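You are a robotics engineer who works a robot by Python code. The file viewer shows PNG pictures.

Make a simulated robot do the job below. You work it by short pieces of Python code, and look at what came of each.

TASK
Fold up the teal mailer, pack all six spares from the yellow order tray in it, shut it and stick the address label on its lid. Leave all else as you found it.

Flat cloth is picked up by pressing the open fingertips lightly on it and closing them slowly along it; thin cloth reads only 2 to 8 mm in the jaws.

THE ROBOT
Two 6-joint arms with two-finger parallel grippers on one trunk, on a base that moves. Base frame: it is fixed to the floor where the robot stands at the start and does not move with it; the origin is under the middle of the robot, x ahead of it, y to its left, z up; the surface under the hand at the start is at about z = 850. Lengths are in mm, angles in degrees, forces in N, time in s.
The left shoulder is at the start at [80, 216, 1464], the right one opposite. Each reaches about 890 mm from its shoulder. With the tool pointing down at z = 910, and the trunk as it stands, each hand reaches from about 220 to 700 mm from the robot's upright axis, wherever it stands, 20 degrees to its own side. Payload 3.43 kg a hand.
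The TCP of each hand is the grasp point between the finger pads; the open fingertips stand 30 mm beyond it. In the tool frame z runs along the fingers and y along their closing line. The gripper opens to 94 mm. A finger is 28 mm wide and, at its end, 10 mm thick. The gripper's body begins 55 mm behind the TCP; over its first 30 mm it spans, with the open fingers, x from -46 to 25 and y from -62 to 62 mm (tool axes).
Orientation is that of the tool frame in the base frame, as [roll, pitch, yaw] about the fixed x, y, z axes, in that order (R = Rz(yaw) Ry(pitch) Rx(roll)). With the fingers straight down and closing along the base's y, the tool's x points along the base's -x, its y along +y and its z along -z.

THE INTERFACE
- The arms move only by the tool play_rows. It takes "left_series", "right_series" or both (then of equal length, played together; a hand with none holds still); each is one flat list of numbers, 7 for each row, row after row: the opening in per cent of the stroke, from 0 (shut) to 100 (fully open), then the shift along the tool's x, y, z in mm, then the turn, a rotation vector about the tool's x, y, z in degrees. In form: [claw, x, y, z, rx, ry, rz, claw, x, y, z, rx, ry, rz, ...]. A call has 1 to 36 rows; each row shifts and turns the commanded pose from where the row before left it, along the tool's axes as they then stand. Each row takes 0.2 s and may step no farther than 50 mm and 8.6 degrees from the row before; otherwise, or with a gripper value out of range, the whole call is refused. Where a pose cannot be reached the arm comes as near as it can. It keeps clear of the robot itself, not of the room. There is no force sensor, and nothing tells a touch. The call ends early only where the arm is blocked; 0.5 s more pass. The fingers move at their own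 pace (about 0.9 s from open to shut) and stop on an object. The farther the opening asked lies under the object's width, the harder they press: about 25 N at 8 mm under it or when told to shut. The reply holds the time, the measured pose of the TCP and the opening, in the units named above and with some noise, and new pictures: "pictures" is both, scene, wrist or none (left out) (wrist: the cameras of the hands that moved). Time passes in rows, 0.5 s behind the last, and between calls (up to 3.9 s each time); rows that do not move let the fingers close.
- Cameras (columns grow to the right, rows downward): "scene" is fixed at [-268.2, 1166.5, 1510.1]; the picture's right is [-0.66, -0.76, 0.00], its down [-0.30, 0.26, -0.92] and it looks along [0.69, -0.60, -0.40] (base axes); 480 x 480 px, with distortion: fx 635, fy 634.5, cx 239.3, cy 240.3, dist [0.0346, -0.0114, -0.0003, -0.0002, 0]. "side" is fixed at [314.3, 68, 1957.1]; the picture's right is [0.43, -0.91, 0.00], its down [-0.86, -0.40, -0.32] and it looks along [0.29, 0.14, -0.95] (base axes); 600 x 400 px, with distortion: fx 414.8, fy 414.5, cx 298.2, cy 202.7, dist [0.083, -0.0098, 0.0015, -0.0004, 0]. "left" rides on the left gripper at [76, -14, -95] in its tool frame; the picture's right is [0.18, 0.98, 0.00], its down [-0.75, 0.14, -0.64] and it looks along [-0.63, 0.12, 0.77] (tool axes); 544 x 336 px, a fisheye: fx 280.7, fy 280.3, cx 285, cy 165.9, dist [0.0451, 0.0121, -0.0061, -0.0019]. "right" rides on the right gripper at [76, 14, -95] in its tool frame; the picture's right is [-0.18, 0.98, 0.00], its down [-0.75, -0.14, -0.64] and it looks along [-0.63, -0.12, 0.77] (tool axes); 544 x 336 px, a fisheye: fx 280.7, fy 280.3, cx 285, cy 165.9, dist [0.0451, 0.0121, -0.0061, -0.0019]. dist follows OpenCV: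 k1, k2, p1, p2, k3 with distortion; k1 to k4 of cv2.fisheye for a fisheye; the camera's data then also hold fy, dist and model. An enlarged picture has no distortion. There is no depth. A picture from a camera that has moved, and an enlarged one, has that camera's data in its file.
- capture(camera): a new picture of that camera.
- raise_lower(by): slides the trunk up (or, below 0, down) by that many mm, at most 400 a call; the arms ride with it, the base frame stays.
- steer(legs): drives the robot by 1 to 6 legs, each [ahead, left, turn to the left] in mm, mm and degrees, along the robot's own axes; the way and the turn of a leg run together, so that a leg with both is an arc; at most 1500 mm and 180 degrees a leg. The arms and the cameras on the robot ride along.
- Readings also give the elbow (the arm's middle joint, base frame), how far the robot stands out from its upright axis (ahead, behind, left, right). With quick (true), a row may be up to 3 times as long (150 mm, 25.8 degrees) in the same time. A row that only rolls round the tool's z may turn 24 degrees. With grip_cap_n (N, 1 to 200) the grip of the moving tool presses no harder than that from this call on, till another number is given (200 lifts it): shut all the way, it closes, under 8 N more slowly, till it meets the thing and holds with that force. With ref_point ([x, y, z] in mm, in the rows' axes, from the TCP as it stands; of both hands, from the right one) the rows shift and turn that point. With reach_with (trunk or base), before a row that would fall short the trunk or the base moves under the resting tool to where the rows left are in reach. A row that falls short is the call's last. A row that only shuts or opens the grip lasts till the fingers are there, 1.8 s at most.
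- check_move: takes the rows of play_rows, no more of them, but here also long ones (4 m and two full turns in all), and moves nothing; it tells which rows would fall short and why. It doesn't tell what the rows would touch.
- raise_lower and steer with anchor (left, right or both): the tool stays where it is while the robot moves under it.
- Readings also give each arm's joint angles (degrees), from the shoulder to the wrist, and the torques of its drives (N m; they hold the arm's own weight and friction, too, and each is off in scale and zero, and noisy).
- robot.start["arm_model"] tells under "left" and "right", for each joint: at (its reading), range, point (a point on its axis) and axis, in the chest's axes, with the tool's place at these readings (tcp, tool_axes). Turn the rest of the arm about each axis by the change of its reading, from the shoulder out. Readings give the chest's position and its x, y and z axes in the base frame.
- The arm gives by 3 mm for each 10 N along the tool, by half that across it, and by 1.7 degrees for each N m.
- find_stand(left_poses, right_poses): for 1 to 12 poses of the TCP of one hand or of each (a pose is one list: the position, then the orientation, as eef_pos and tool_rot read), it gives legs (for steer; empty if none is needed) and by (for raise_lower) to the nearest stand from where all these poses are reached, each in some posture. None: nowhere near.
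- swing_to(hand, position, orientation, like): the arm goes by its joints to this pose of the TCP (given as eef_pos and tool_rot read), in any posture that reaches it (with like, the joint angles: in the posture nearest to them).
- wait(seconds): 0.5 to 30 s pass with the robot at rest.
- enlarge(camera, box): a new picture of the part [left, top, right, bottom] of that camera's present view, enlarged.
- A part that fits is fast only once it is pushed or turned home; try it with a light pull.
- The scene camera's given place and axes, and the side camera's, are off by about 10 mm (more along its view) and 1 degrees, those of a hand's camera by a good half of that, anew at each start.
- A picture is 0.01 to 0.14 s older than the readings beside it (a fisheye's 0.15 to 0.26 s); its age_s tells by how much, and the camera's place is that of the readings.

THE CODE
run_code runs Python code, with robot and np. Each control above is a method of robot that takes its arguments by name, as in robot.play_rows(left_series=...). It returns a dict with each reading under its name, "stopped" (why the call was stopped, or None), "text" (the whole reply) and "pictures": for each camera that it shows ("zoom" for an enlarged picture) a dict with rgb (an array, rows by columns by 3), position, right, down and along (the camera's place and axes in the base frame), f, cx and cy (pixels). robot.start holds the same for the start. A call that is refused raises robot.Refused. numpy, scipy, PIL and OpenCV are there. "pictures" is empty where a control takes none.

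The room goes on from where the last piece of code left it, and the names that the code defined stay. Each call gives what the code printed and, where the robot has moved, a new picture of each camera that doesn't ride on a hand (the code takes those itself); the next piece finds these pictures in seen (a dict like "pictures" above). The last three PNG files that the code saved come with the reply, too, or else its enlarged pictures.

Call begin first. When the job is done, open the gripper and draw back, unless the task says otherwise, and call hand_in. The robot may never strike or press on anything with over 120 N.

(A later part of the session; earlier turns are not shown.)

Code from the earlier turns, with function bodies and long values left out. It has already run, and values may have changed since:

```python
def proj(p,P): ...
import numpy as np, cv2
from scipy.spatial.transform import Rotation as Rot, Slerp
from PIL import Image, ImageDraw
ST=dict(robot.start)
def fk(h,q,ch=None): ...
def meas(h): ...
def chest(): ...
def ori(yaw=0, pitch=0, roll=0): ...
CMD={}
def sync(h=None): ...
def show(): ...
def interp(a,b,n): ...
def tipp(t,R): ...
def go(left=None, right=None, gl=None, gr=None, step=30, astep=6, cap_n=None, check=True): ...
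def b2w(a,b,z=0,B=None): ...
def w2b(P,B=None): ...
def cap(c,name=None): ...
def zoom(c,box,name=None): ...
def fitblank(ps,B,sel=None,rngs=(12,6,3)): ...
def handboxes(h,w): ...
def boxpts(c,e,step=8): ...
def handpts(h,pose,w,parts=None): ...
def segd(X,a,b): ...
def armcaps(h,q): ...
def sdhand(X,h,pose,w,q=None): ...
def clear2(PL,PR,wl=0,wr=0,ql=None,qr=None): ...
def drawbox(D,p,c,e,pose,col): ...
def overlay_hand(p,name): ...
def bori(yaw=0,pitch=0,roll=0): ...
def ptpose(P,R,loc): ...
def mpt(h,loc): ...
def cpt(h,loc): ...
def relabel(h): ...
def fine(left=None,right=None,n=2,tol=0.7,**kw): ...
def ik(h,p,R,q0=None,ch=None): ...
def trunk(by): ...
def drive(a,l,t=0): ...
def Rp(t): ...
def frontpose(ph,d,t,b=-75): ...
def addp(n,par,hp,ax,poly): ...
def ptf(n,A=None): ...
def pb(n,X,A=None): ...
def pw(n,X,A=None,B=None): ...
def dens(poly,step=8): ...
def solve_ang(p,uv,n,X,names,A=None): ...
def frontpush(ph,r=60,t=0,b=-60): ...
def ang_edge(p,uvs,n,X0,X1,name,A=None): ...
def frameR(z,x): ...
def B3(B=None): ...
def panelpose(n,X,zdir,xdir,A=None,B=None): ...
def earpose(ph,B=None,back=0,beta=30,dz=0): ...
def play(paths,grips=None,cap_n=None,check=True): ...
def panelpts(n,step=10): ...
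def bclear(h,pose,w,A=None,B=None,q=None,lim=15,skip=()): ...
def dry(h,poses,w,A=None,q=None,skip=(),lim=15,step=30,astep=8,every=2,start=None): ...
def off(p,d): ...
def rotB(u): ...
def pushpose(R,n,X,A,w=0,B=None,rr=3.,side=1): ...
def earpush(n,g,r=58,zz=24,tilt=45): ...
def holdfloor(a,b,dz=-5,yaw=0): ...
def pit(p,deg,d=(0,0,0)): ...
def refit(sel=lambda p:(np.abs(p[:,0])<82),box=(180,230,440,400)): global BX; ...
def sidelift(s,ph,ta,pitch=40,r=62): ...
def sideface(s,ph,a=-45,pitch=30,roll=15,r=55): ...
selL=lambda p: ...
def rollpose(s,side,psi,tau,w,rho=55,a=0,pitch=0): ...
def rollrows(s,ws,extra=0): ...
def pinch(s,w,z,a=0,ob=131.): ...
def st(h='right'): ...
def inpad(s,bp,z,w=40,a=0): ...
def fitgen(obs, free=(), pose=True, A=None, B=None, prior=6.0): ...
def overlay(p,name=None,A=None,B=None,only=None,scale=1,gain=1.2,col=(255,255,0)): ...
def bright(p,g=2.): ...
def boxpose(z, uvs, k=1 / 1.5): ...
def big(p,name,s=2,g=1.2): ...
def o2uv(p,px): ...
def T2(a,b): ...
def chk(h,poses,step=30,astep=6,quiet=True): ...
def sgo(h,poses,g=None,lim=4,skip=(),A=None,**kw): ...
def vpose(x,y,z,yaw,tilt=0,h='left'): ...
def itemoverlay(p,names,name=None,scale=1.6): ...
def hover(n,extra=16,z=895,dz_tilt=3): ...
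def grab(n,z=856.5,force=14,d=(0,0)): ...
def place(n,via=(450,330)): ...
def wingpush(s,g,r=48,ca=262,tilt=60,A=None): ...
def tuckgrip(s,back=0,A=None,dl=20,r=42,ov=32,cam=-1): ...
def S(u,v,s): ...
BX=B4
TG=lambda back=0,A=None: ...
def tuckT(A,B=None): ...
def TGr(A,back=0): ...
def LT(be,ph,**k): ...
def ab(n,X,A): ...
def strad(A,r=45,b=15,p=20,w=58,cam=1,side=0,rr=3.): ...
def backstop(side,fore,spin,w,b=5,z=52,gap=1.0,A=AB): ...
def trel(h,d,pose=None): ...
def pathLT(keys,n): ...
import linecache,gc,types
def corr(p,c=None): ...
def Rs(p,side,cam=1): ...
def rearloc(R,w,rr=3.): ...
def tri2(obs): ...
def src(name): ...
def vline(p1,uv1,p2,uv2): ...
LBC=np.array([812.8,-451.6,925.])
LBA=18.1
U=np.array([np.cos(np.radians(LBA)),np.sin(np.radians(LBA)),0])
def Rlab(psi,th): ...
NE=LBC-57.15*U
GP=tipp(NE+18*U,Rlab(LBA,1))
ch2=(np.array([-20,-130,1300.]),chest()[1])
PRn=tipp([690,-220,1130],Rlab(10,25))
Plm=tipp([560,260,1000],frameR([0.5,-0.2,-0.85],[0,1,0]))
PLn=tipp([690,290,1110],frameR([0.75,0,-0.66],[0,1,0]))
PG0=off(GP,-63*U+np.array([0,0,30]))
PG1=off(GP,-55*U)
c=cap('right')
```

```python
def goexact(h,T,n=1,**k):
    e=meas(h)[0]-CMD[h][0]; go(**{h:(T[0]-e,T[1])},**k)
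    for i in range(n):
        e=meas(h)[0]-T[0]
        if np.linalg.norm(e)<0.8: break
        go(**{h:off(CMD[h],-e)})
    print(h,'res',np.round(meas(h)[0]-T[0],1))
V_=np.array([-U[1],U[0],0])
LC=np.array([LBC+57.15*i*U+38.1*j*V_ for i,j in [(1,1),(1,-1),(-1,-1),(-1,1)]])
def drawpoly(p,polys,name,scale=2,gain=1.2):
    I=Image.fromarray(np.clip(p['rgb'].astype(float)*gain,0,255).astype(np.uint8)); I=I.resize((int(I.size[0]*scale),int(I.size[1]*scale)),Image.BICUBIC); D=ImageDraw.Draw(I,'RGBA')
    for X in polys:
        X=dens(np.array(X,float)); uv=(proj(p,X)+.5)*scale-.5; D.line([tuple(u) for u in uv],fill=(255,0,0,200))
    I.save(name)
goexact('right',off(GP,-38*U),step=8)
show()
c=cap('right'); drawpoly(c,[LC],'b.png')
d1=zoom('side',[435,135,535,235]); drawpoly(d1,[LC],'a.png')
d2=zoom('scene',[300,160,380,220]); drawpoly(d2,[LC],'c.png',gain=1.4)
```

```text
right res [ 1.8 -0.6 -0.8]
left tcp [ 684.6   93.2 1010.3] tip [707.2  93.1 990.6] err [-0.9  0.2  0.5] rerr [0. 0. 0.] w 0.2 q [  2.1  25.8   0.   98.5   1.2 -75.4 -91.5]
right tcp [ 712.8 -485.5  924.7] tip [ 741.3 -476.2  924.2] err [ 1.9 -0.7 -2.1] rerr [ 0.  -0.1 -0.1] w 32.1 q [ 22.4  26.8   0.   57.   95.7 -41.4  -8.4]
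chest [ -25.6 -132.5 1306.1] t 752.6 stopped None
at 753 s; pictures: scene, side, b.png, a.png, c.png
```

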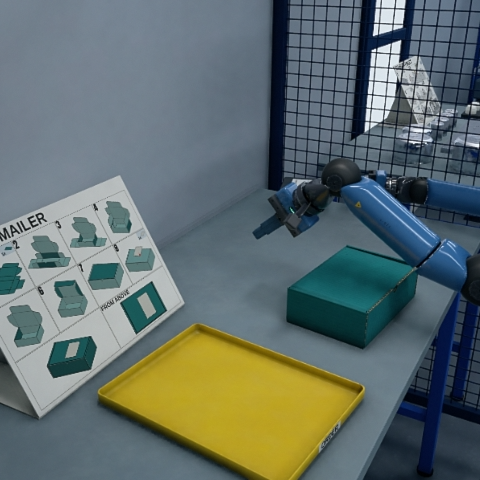

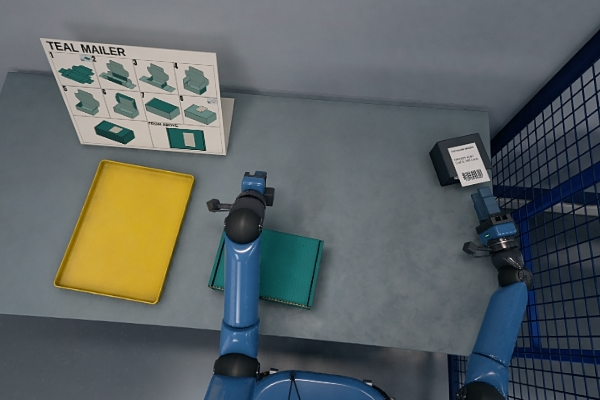

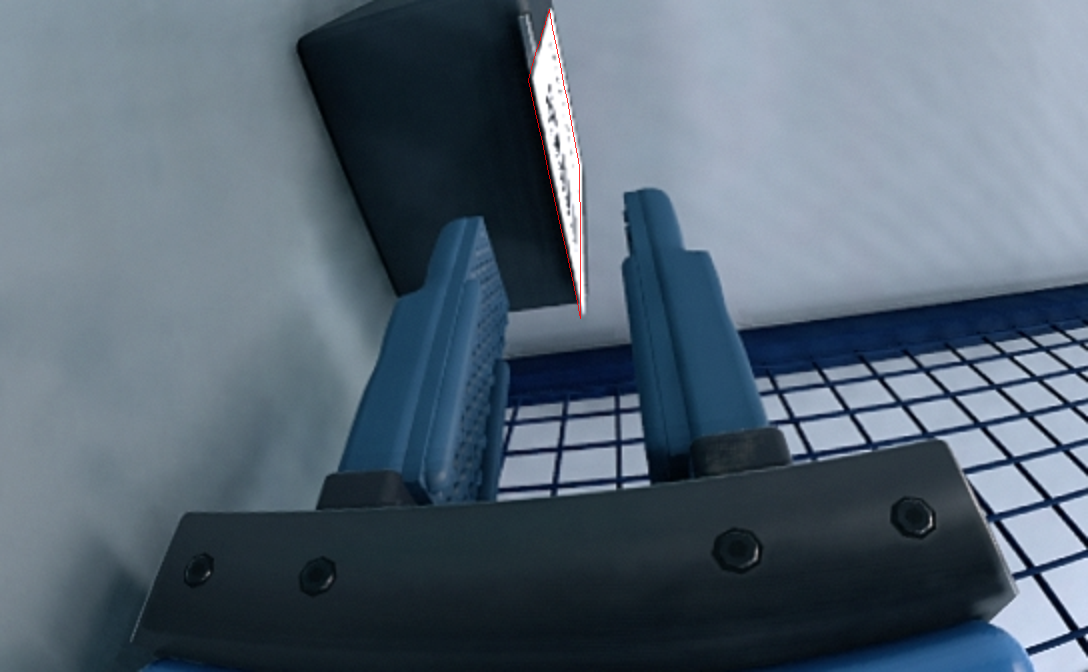

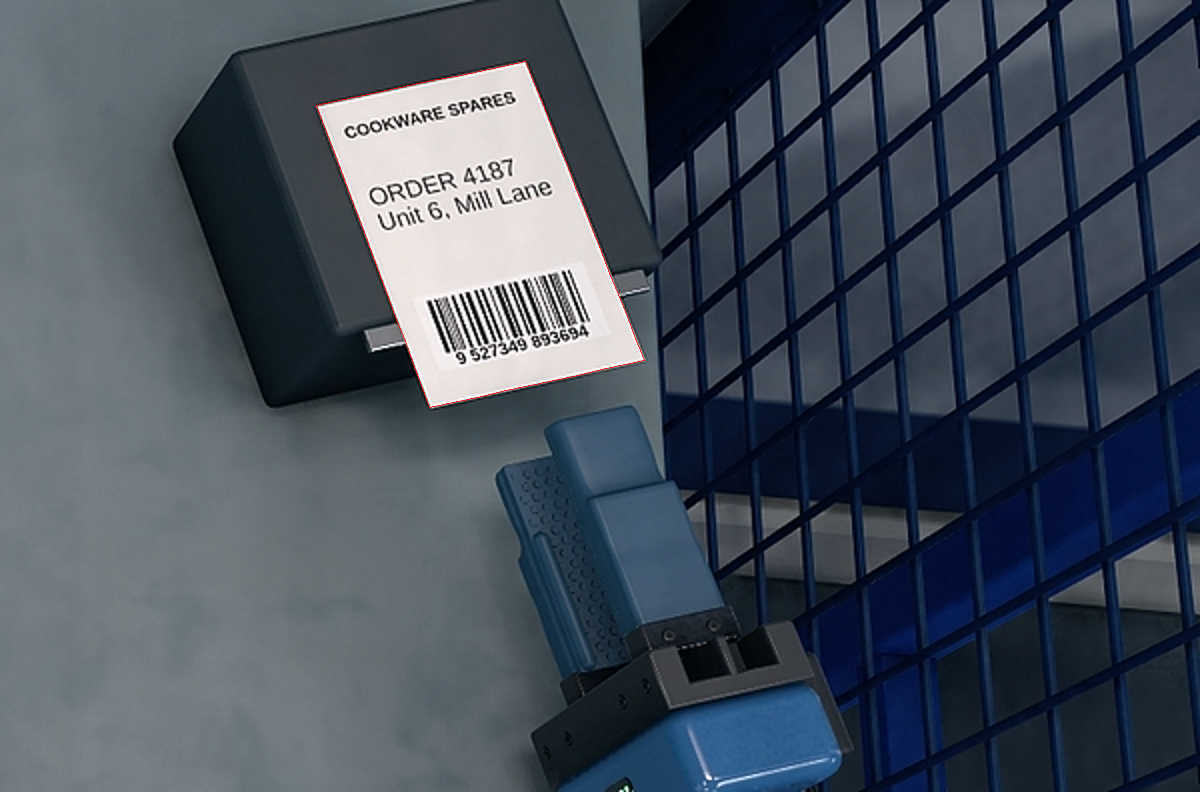

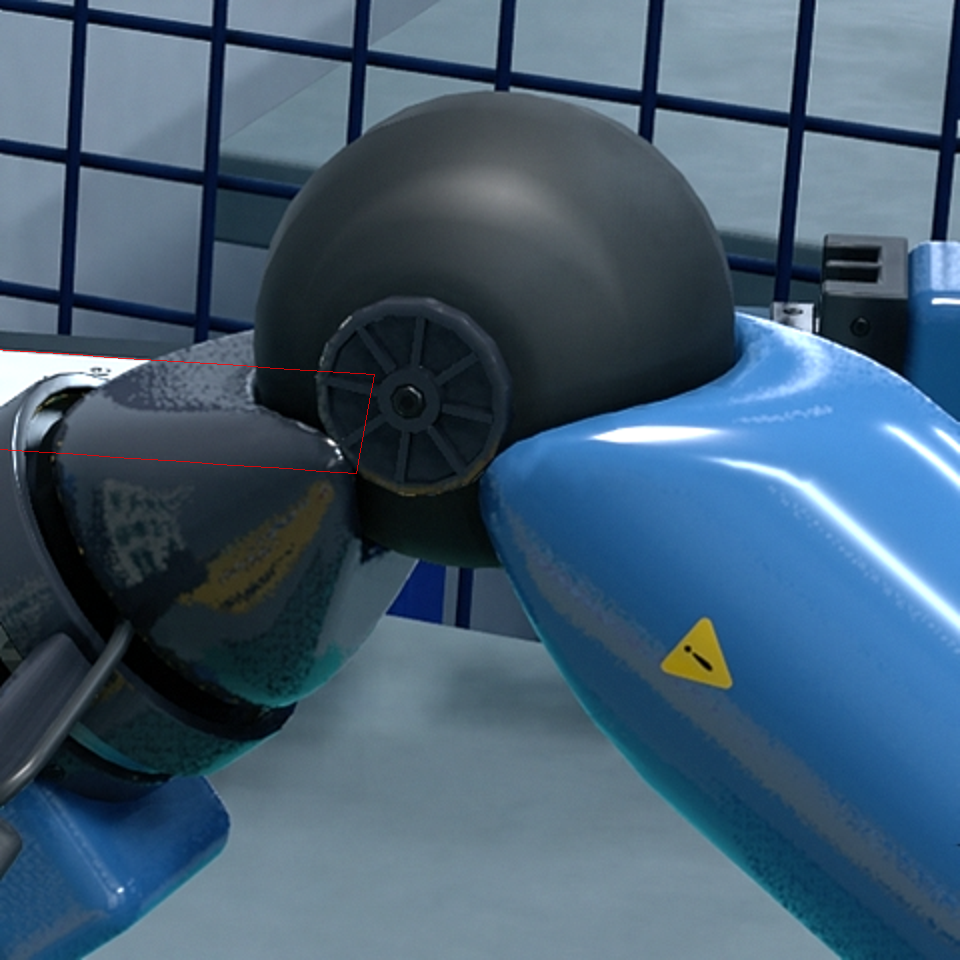

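```python
sgo('left',[tipp([745,100,1190],frameR([0.9,0,-0.42],[0,1,0]))],lim=10)
GP=tipp(NE+12.5*U+np.array([0,0,0.2]),Rlab(LBA,0.5))
goexact('right',GP,n=2,step=8)
show()
c=cap('right'); drawpoly(c,[],'b.png')
d1=zoom('side',[435,135,535,235]); drawpoly(d1,[],'a.png')
d2=zoom('scene',[275,155,365,225]); drawpoly(d2,[],'c.png',gain=1.4)
m=meas('right'); print('label corners in tool',np.round((LC-m[0])@m[1],1))
```

```text
right res [ 0.1 -0.4  0. ]
left tcp [ 716.   100.  1201.2] tip [ 743.2  100.1 1188.6] err [-1.9 -0.  -1.5] rerr [ 0.1 -0.1  0.2] w 0.2 q [  2.9  39.7   0.  104.9   1.7 -79.6 -91.2]
right tcp [ 741.9 -475.2  925.5] tip [ 770.4 -465.9  925.3] err [ 2.2 -1.1 -1.5] rerr [ 0.1 -0.1 -0.1] w 32.1 q [ 20.2  32.3   0.   47.7 101.7 -40.  -15.3]
chest [ -25.8 -132.5 1306.2] t 755.9 stopped None
label corners in tool [[ 38.7   0.4 131.8]
 [-37.5   0.5 131.9]
 [-37.7  -0.3  17.6]
 [ 38.5  -0.4  17.5]]
at 756 s; pictures: scene, side, b.png, a.png, c.png
```

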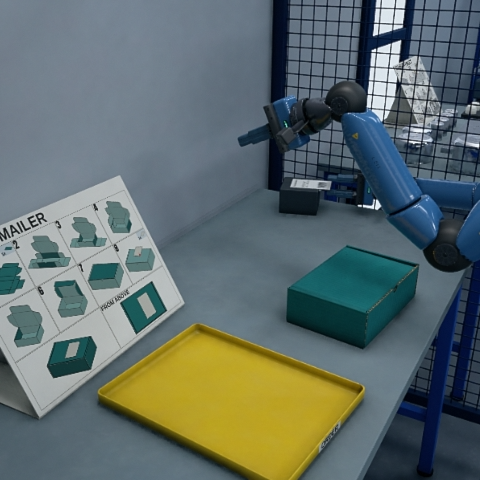

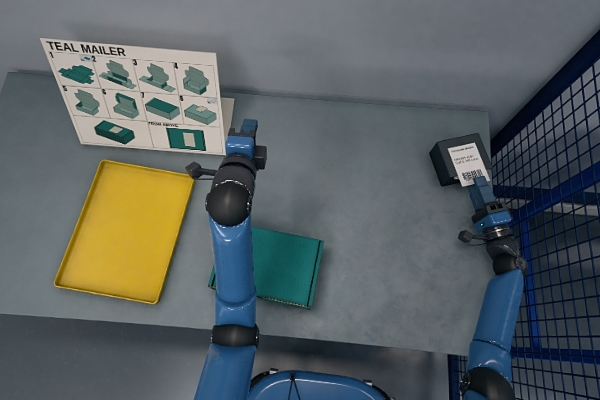

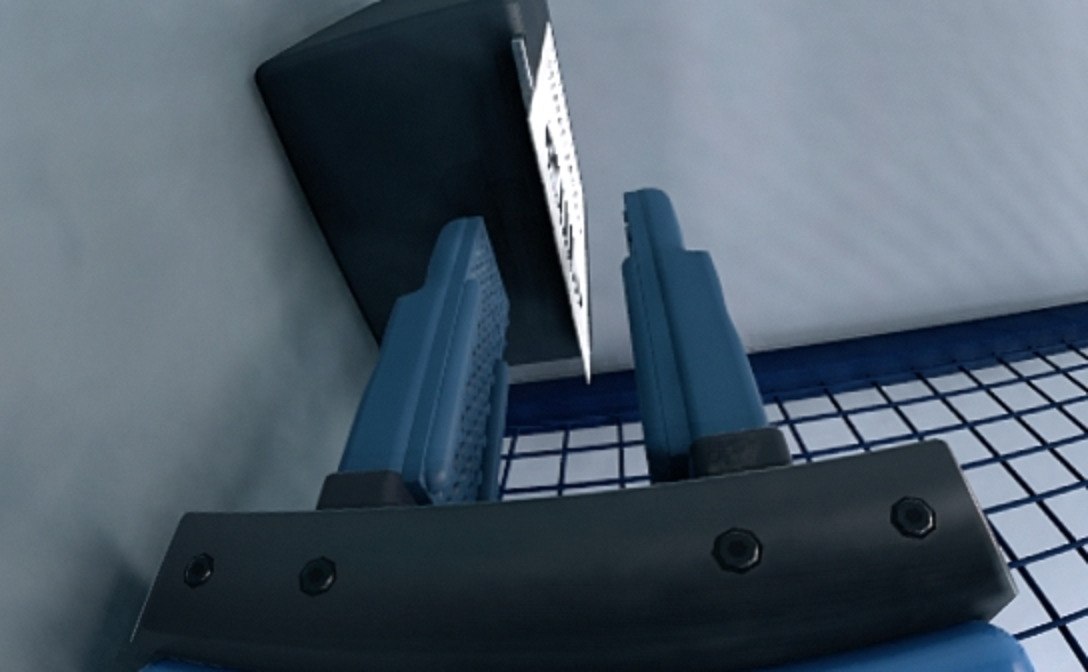

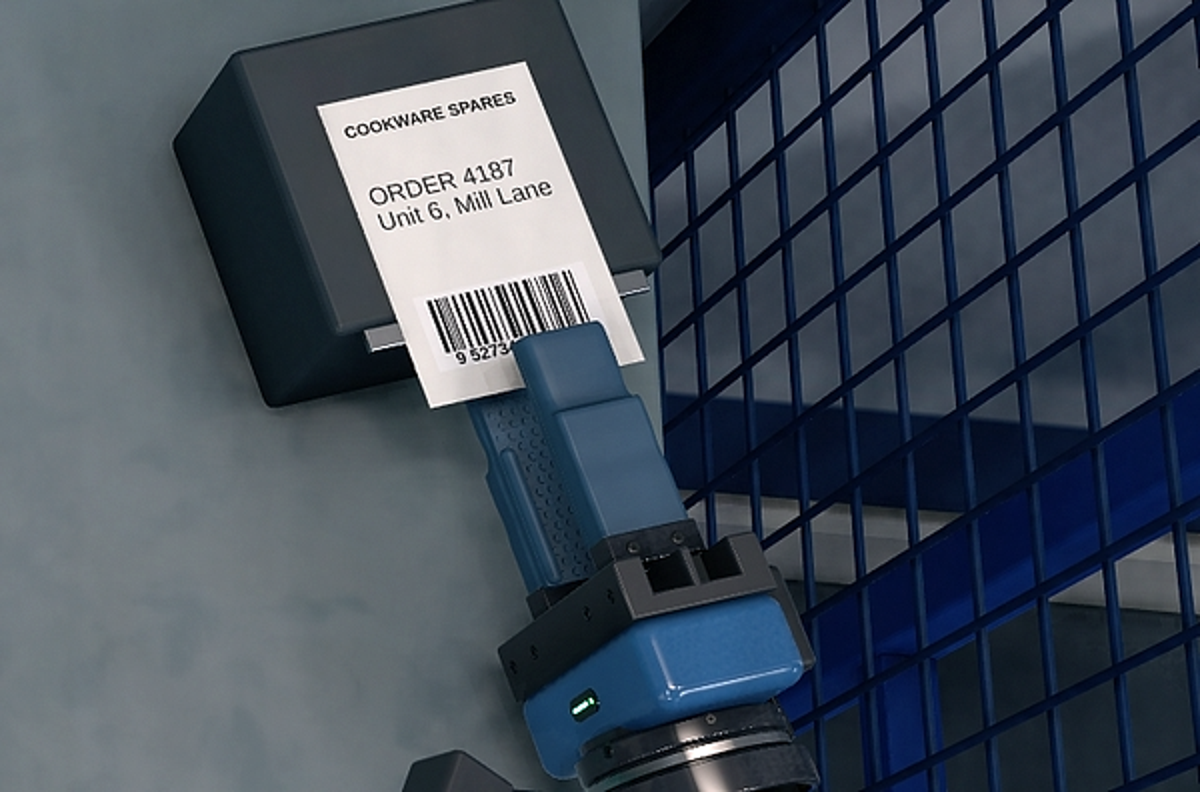

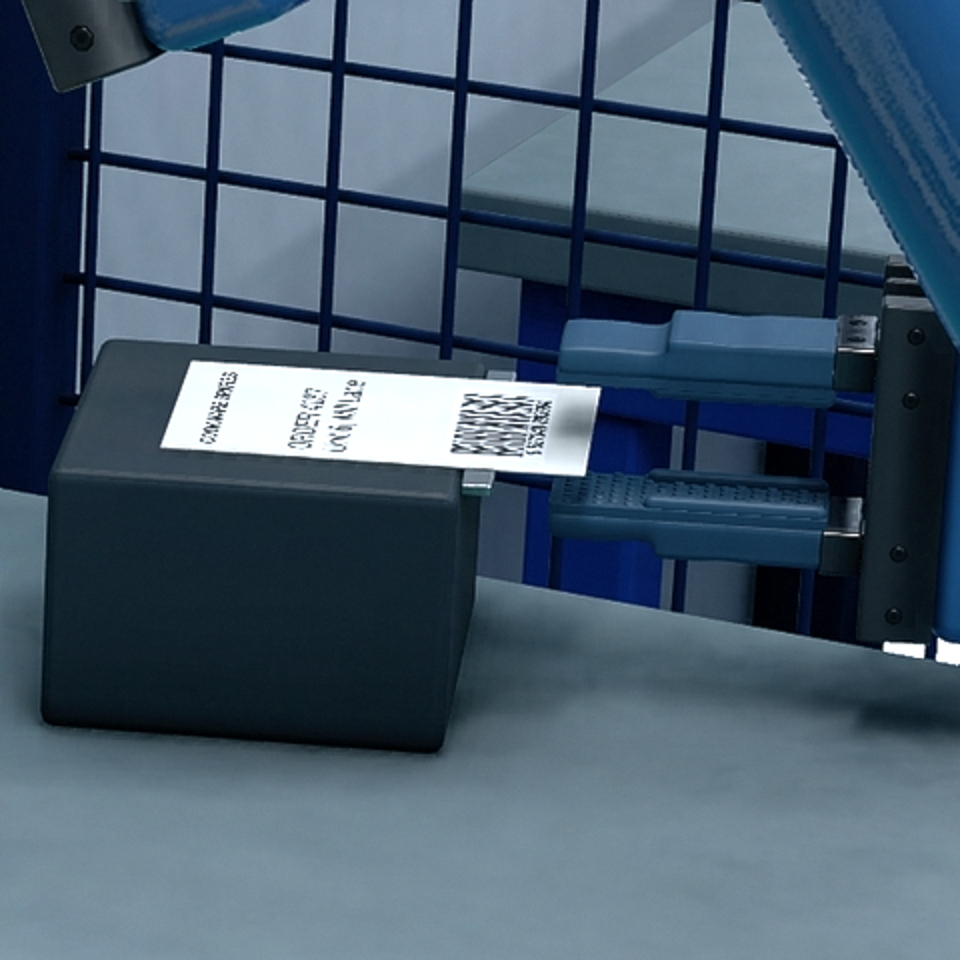

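```python
go(right=off(CMD['right'],4.3*U))
play({'right':[CMD['right']]*8},{'right':[26,20,15,11,7,4,0,0]},cap_n=200)
go(gr=0); st('right')
c=cap('right'); drawpoly(c,[],'a.png')
m=meas('right'); LT0=(LC-m[0])@m[1]; print('label corners in tool',np.round(LT0,1))
go(right=off(CMD['right'],[0,0,6]),step=2)
show()
c=cap('right'); drawpoly(c,[LC],'b.png')
d2=zoom('scene',[275,155,365,225]); drawpoly(d2,[LC],'c.png',gain=1.4)
```

```text
right err [ 0.  -1.1 -1.1] tip [ 334.9 -487.6   72.6] w 0.0 [-0.2 16.9  1.1  6.6  0.9 -0.4 -0.1]
label corners in tool [[ 38.1   0.2 129.5]
 [-38.1   0.3 129.7]
 [-38.3  -0.7  15.4]
 [ 37.9  -0.8  15.2]]
left tcp [ 716.1   99.9 1201.2] tip [ 743.3  100.  1188.6] err [-1.8 -0.1 -1.5] rerr [ 0.1 -0.1  0.2] w 0.2 q [  2.9  39.7   0.  104.9   1.7 -79.6 -91.2]
right tcp [ 745.5 -475.3  931.4] tip [ 774.  -466.1  931.1] err [ 1.7 -2.6 -1.6] rerr [ 0.1  0.  -0.1] w 0.0 q [ 20.   32.7   0.   48.1 100.5 -39.5 -13.9]
chest [ -25.7 -132.5 1306.1] t 760.2 stopped None
at 760 s; pictures: scene, side, a.png, b.png, c.png
```

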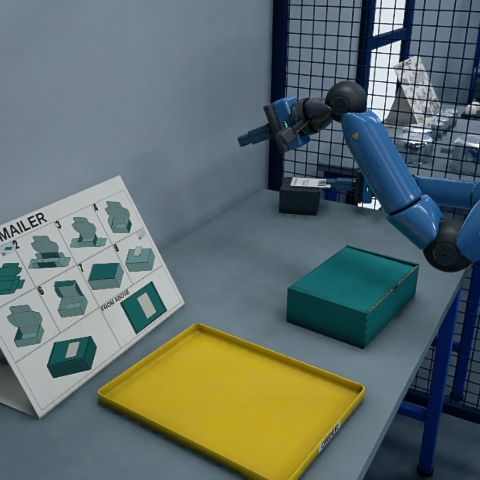

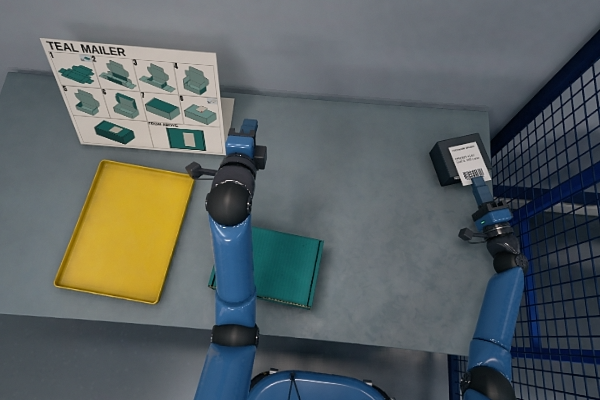

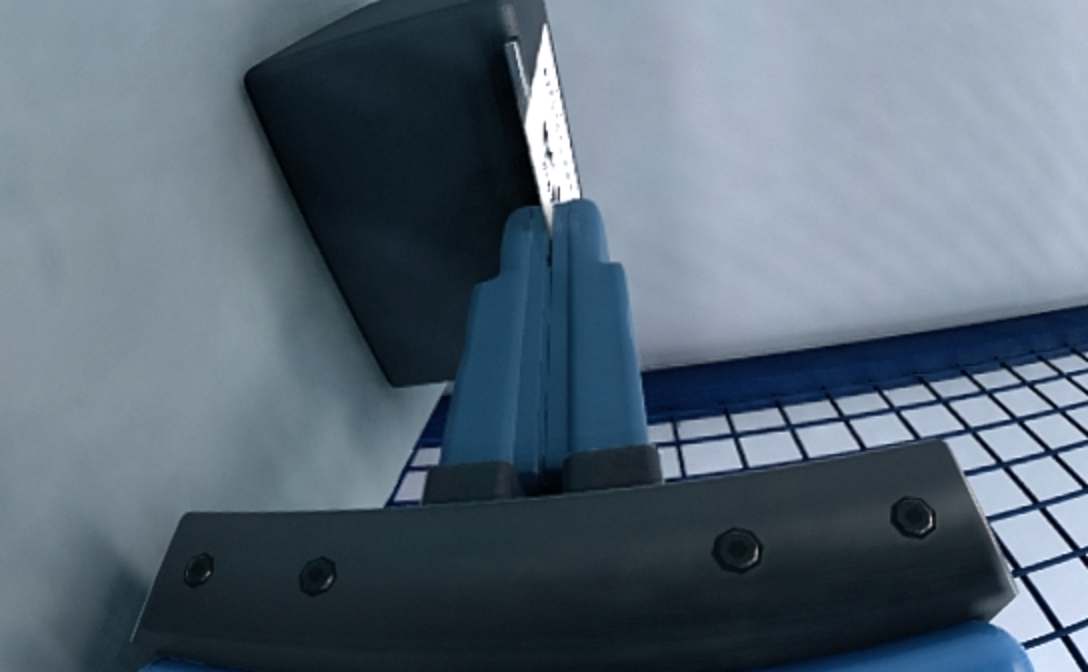

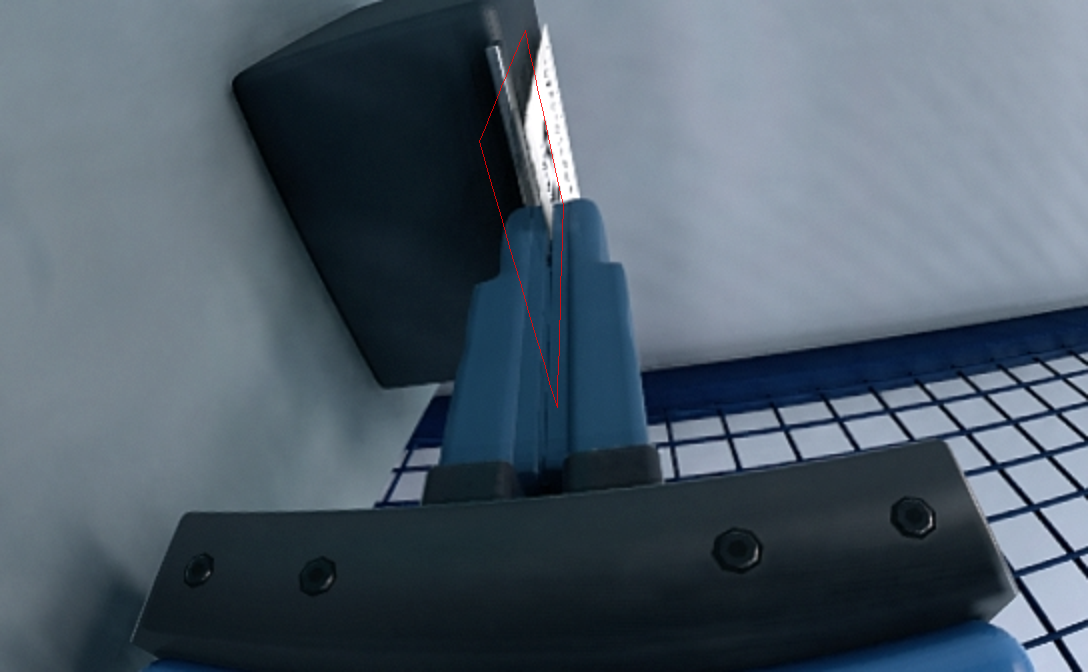

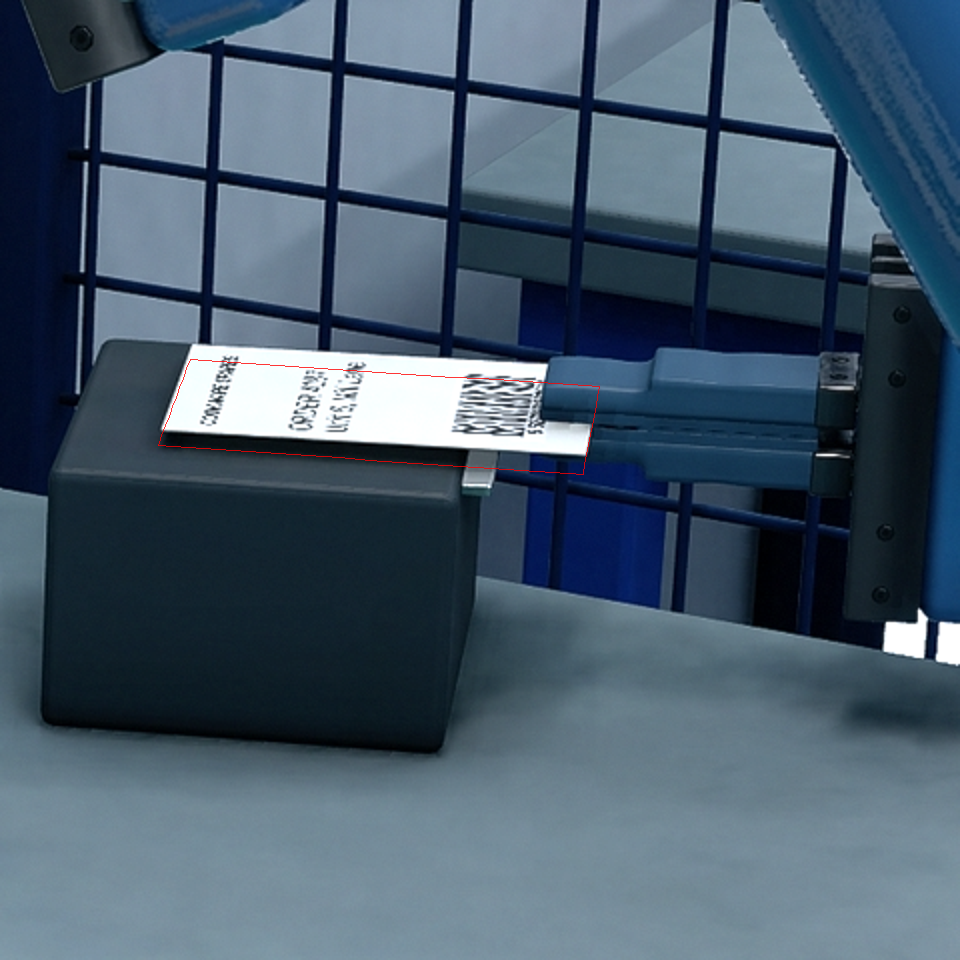

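```python
sgo('right',[off(CMD['right'],[0,0,40]),off(CMD['right'],[-40,50,110])],lim=10,step=15)
c=cap('right'); m=meas('right'); drawpoly(c,[LT0@m[1].T+m[0]],'b.png')
ZL=lambda a: 853+78.5-(84-a)*0.03
def place(th,dz=0,da=0,db=0):
    R=Rlab(BX['th'],th); far=np.array([0,0,129.6]); F=b2w(57+da,-20+db,0); F[2]=ZL(57)+dz
    return (F-R@far,R)
def lpress(a,b,dz,az,lean,spin=0):
    zd=np.array([np.sin(np.radians(lean))*np.cos(np.radians(az)),np.sin(np.radians(lean))*np.sin(np.radians(az)),-np.cos(np.radians(lean))])
    R=frameR(zd,[-np.cos(np.radians(az+spin)),-np.sin(np.radians(az+spin)),-0.01])
    nl=R.T@np.array([0,0,-1.]); rr=3.; loc=np.array([(14-rr)*np.tanh(nl[0]/.15),(10-rr)*np.tanh(nl[1]/.15),30-rr])+rr*nl
    F=b2w(a,b,0); F[2]=ZL(a)+dz
    return ptpose(F,R,loc)
PR=place(10)
out=[]
for x in (-260,-200,-140):
 for y in (100,180,260,340):
  for hd in (0,-15,-30):
   for z in (1260,1340):
    C=Rot.from_euler('z',hd,degrees=True).as_matrix(); ch=(np.array([x,y,z],float),C)
    qr,er=ik('right',*PR,[0,0,0,90,0,-20,90],ch)
    if er>0.5: continue
    sh=ch[0]+C@[80,216,0]; az=np.degrees(np.arctan2(32-sh[1],540-sh[0]))
    for lean in (30,45):
        PL_=lpress(45,-20,2,az-15,lean); ql,el=ik('left',*PL_,[0,30,0,60,0,-70,0],ch)
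        if el>0.5: continue
        pr=fk('right',qr,ch)[2]; rad=min(np.linalg.norm(p_[:2]-ch[0][:2]) for p_ in pr[3:])
        out.append((x,y,hd,z,lean,round(az),np.round(qr).tolist(),np.round(ql).tolist(),round(rad),np.round(pr[3]).tolist()))
out=[o for o in out if o[7][3]>30 and o[8]>270]
for o in sorted(out,key=lambda o:-min(o[8]-270,(o[7][3]-30)*2))[:14]: print(o)
```

```text
(-260, 340, -30, 1260, 45, -36, [-25.0, 28.0, 0.0, 74.0, -3.0, -22.0, 93.0], [-3.0, 50.0, 0.0, 55.0, 15.0, -63.0, -20.0], 294, [-97.0, 95.0, 958.0])
(-260, 340, -30, 1340, 45, -36, [-25.0, 29.0, 0.0, 59.0, -9.0, -8.0, 99.0], [-3.0, 50.0, 0.0, 42.0, 17.0, -50.0, -25.0], 296, [-94.0, 95.0, 1039.0])
(-260, 260, -15, 1260, 45, -32, [-19.0, 18.0, 0.0, 90.0, -22.0, -30.0, 111.0], [-13.0, 54.0, 0.0, 48.0, 15.0, -60.0, -21.0], 275, [-92.0, 43.0, 927.0])
(-260, 260, -15, 1340, 45, -32, [-19.0, 17.0, 0.0, 77.0, -38.0, -18.0, 128.0], [-13.0, 55.0, 0.0, 32.0, 19.0, -45.0, -27.0], 272, [-98.0, 42.0, 1004.0])
at 763 s; pictures: scene, side, b.png
```

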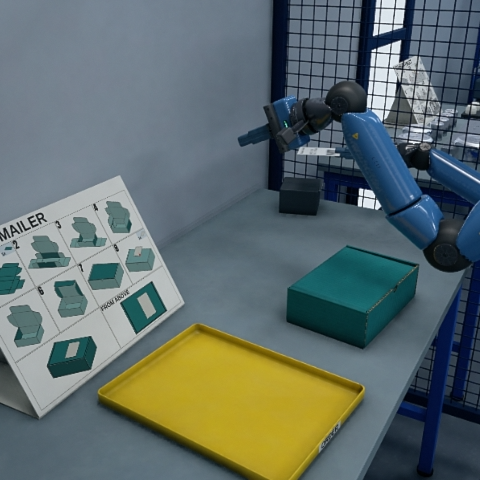

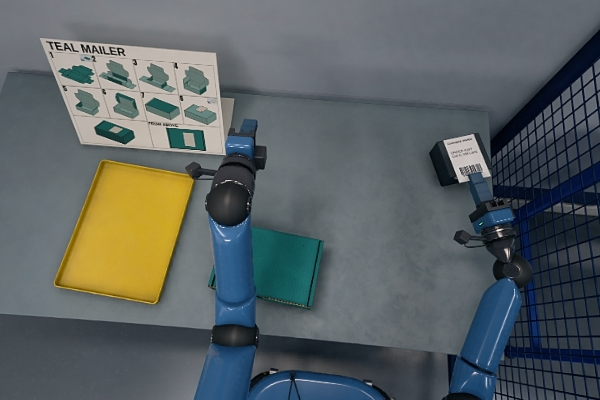

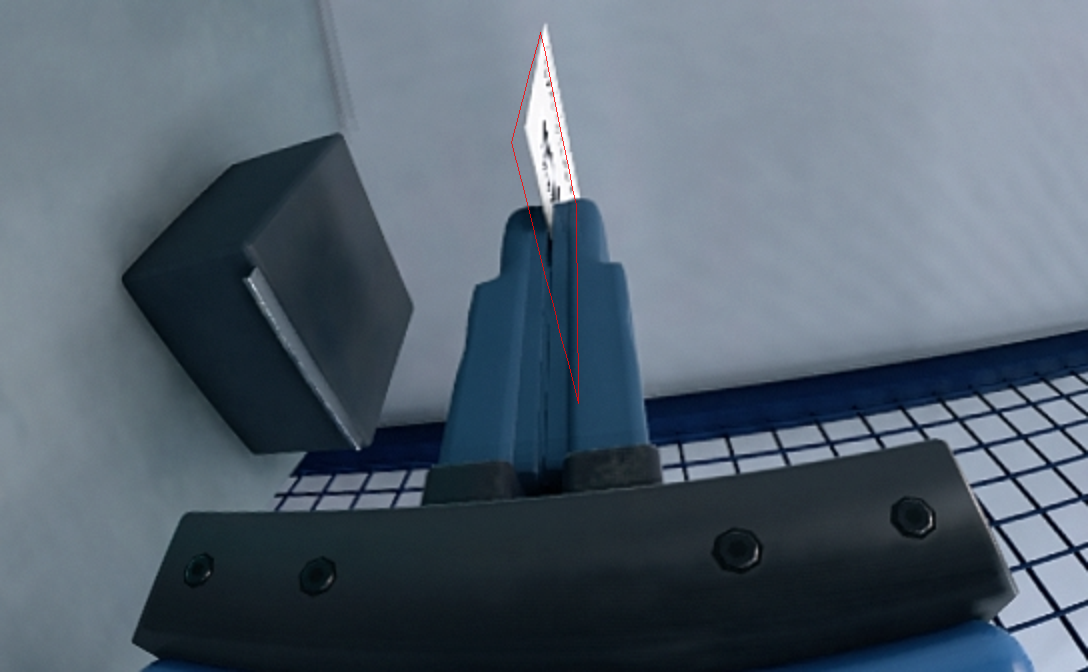

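```python
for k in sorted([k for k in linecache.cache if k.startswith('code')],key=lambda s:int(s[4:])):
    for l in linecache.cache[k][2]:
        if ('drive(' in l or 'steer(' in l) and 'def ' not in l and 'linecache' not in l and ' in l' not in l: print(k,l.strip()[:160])
d1=zoom('side',[435,115,535,215]); drawpoly(d1,[LT0@m[1].T+m[0]],'a.png')
d2=zoom('scene',[285,125,365,185]); drawpoly(d2,[LT0@m[1].T+m[0]],'c.png',gain=1.3)
out=[]
for x in (-200,-160,-120):
 for y in (140,200,260,320):
  for hd in (0,-10,-20,-30):
   for z in (1240,1306):
    C=Rot.from_euler('z',hd,degrees=True).as_matrix(); ch=(np.array([x,y,z],float),C)
    qr,er=ik('right',*PR,[0,0,0,90,0,-20,90],ch)
    if er>0.5: continue
    sh=ch[0]+C@[80,216,0]; az=np.degrees(np.arctan2(32-sh[1],540-sh[0]))
    for lean in (35,):
        PL_=lpress(45,-20,2,az-15,lean); ql,el=ik('left',*PL_,[0,30,0,60,0,-70,0],ch)
        if el>0.5: continue
        pr=fk('right',qr,ch)[2]; X=pr[3]+np.linspace(0,1,10)[:,None]*(pr[5]-pr[3]); rad=np.linalg.norm(X[:,:2]-ch[0][:2],axis=1).min()
        out.append((x,y,hd,z,lean,round(az),np.round(qr).tolist(),np.round(ql).tolist(),round(rad)))
for o in sorted([o for o in out if o[7][3]>35],key=lambda o:-o[8])[:22]: print(o)
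```

```text
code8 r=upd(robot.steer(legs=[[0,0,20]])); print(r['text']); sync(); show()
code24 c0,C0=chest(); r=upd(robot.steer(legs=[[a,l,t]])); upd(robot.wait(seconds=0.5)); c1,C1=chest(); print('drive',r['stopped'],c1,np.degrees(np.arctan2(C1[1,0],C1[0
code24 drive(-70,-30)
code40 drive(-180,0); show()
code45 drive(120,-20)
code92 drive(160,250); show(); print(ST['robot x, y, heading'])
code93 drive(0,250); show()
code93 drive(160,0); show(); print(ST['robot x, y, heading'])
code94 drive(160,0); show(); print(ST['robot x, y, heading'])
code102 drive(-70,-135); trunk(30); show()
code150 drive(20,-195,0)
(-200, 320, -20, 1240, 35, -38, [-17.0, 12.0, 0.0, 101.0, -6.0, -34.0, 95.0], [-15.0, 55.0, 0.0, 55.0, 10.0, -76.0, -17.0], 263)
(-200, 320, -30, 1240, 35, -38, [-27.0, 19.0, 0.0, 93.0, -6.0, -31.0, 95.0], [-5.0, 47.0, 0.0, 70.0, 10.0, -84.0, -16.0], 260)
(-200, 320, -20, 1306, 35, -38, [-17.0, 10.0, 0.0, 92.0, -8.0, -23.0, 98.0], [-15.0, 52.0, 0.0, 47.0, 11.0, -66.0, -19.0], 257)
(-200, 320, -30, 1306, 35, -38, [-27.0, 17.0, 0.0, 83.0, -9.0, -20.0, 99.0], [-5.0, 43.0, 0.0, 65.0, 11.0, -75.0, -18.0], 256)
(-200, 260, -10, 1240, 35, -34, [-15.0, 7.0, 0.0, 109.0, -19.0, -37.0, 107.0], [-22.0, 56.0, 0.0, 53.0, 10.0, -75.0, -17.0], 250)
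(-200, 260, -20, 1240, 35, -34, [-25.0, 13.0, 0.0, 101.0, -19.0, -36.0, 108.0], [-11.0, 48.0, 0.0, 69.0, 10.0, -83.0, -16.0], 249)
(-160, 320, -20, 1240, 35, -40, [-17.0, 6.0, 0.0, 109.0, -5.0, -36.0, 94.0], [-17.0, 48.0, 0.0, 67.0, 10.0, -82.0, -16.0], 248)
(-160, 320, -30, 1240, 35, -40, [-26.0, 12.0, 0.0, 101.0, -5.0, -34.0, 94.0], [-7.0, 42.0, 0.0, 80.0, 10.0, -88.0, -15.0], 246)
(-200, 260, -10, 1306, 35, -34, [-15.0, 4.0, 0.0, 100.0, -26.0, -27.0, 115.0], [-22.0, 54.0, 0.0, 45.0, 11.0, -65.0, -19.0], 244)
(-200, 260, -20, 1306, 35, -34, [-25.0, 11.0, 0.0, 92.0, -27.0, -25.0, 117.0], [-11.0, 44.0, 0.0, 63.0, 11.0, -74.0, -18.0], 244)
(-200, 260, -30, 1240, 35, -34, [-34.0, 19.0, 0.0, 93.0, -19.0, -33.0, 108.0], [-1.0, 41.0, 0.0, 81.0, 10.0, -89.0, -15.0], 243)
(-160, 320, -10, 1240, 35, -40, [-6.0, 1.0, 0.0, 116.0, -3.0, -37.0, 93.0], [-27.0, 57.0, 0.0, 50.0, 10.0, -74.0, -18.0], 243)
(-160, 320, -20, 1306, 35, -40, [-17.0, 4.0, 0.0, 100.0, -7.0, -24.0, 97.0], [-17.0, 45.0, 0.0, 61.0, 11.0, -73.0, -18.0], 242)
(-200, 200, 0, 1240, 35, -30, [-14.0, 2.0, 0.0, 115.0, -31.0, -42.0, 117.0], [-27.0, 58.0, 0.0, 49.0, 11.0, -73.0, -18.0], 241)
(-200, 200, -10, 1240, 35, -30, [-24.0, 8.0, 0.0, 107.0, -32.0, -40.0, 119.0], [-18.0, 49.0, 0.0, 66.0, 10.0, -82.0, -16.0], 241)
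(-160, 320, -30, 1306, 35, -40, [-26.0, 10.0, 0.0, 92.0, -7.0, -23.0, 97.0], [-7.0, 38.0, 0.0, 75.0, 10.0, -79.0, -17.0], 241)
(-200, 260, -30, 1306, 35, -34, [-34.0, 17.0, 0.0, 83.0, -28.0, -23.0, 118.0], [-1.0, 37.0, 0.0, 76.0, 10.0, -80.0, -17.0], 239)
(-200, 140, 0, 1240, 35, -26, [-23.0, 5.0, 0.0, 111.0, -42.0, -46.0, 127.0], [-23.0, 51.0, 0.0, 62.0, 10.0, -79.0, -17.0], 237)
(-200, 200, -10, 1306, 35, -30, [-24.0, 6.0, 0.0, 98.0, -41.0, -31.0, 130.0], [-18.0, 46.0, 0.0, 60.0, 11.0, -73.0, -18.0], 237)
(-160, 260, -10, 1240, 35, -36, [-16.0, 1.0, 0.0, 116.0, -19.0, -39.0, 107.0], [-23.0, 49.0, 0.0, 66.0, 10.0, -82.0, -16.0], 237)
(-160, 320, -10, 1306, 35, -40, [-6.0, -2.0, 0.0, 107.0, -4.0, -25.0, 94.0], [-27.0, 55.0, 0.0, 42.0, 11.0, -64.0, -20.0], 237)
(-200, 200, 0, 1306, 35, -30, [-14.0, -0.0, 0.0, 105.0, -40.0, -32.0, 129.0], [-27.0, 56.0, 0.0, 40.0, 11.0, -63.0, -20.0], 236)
at 763 s; pictures: a.png, c.png
```

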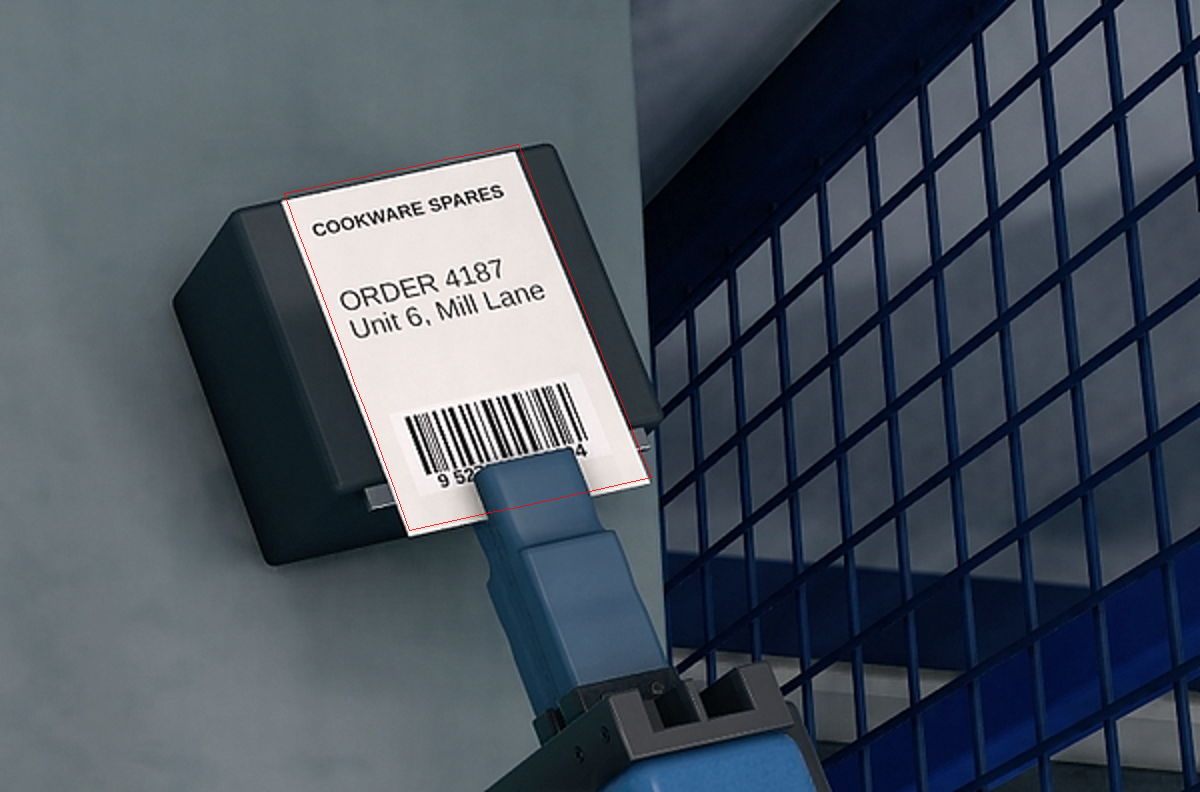

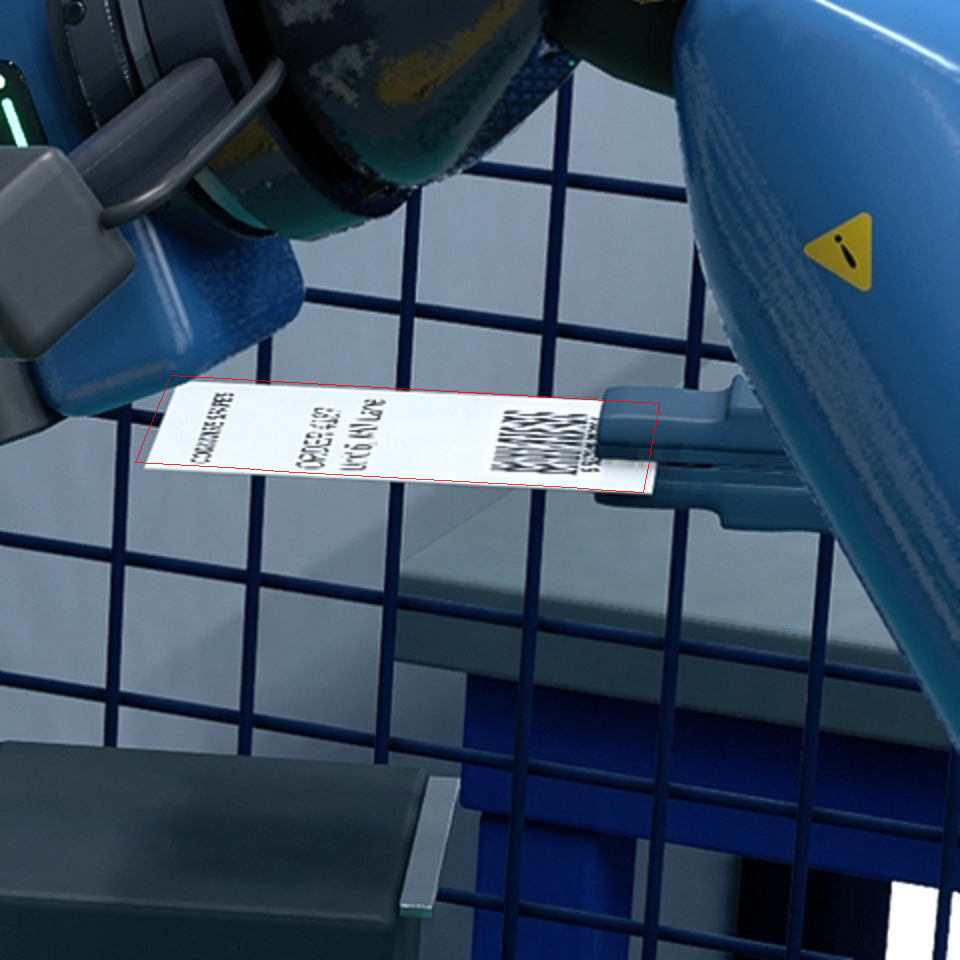

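```python
LT0=np.array([[38.5,0,127.8],[-37.7,0,127.8],[-37.7,0,13.5],[38.5,0,13.5]])
drive(-175,385,0)
drive(0,0,-19)
show()
def place(th,dz=0,da=0,db=0):
    R=Rlab(BX['th'],th); far=np.array([0.4,0,127.8]); F=b2w(57+da,-20+db,0); F[2]=ZL(57)+dz
    return (F-R@far,R)
PR=place(10); PRh=place(10,dz=45)
Pm=off(PRh,[40,-120,40])
q_=None
for P in interp(CMD['right'],Pm,3)+[PRh,PR]:
    q_,e=ik('right',*P,q_); print(np.round(P[0]),np.round(q_),round(e,1),bclear('right',P,0,None,None,q_,20),clear2(CMD['left'],P,0,0)[0])
print(chk('right',[Pm,PRh,PR]))
```

```text
drive None [-194.4  246.2 1306.7] -1.1320299398835747
drive None [-195.   246.8 1305.3] -19.88540859376221
left tcp [ 583.   225.  1201.8] tip [ 608.7  216.2 1189.1] err [0. 0. 0.] rerr [0. 0. 0.] w 0.2 q [  2.9  39.7   0.  104.9   1.7 -79.6 -91.2]
right tcp [ 401.  -270.6 1041.6] tip [ 431.  -271.2 1041.3] err [0. 0. 0.] rerr [0. 0. 0.] w 0.0 q [ 16.1  21.5   0.   86.2  65.7 -38.8  29.9]
chest [-195.   246.8 1305.3] t 768.7 stopped None
[ 422. -206. 1040.] [  7.  19.   0.  92.  47. -34.  47.] 0.0 {} 315.2
[ 442. -141. 1039.] [ -2.  18.   0.  95.  25. -33.  67.] 0.0 {} 289.4
[ 463.  -76. 1038.] [-11.  20.   0.  95.   4. -34.  86.] 0.0 {} 225.0
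[423.  44. 998.] [-27.  11.   0.  99. -24. -33. 113.] 0.0 {} 111.0
[423.  44. 953.] [-27.  10.   0.  92. -31. -26. 120.] 0.0 {'front': 9.8, 'lid': 10.5, 'tuck': 12.1} 131.2
True
at 769 s; pictures: scene, side
```

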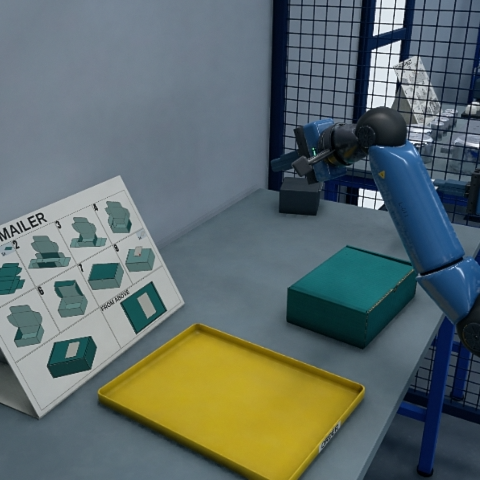

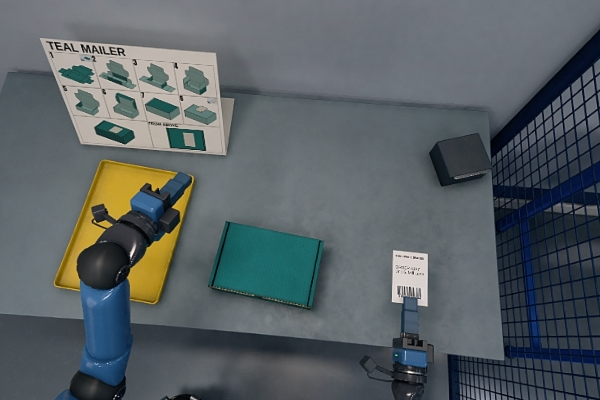

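```python
ZL=lambda a: 853+79-(84-a)*0.046
PRh=place(8.5,dz=25); Pm=off(PRh,[40,-120,60])
sgo('right',[Pm,off(PRh,[0,0,25])],lim=10,step=20,astep=4)
goexact('right',PRh,step=8)
show()
m=meas('right'); Lw=LT0@m[1].T+m[0]; print('label in box frame',np.round([w2b(x) for x in Lw],1))
TGT=np.array([np.r_[b2w(a_,b_,0)[:2],ZL(a_)] for a_,b_ in [(57,18),(57,-58),(-57,-58),(-57,18)]])
LID=np.array([np.r_[b2w(a_,b_,0)[:2],ZL(a_)] for a_,b_ in [(85,117),(85,-117),(-81,-117),(-81,117)]])
c=cap('right'); drawpoly(c,[TGT,LID],'b.png',gain=1.3)
d1=zoom('side',[195,205,340,335]); drawpoly(d1,[TGT,LID,Lw],'a.png')
d2=zoom('scene',[280,215,435,355]); drawpoly(d2,[TGT,LID,Lw],'c.png',gain=1.4)
```

```text
right res [-1.5 -0.8 -0.4]
left tcp [ 583.3  223.8 1200.2] tip [ 609.1  215.  1187.5] err [ 0.3 -1.2 -1.6] rerr [0. 0. 0.] w 0.2 q [  2.9  39.7   0.  104.9   1.7 -79.6 -91.2]
right tcp [420.6  43.6 974.2] tip [450.1  40.4 969.9] err [-0.2  1.6 -1. ] rerr [-0.1 -0.2  0.1] w 0.0 q [-26.6  10.    0.   95.3 -29.6 -27.  118.6]
chest [-195.1  246.6 1305.3] t 774.8 stopped None
label in box frame [[ 55.5  17.4 102.7]
 [ 55.7 -58.8 102.8]
 [-57.4 -59.  119.3]
 [-57.6  17.2 119.2]]
at 775 s; pictures: scene, side, b.png, a.png, c.png
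```

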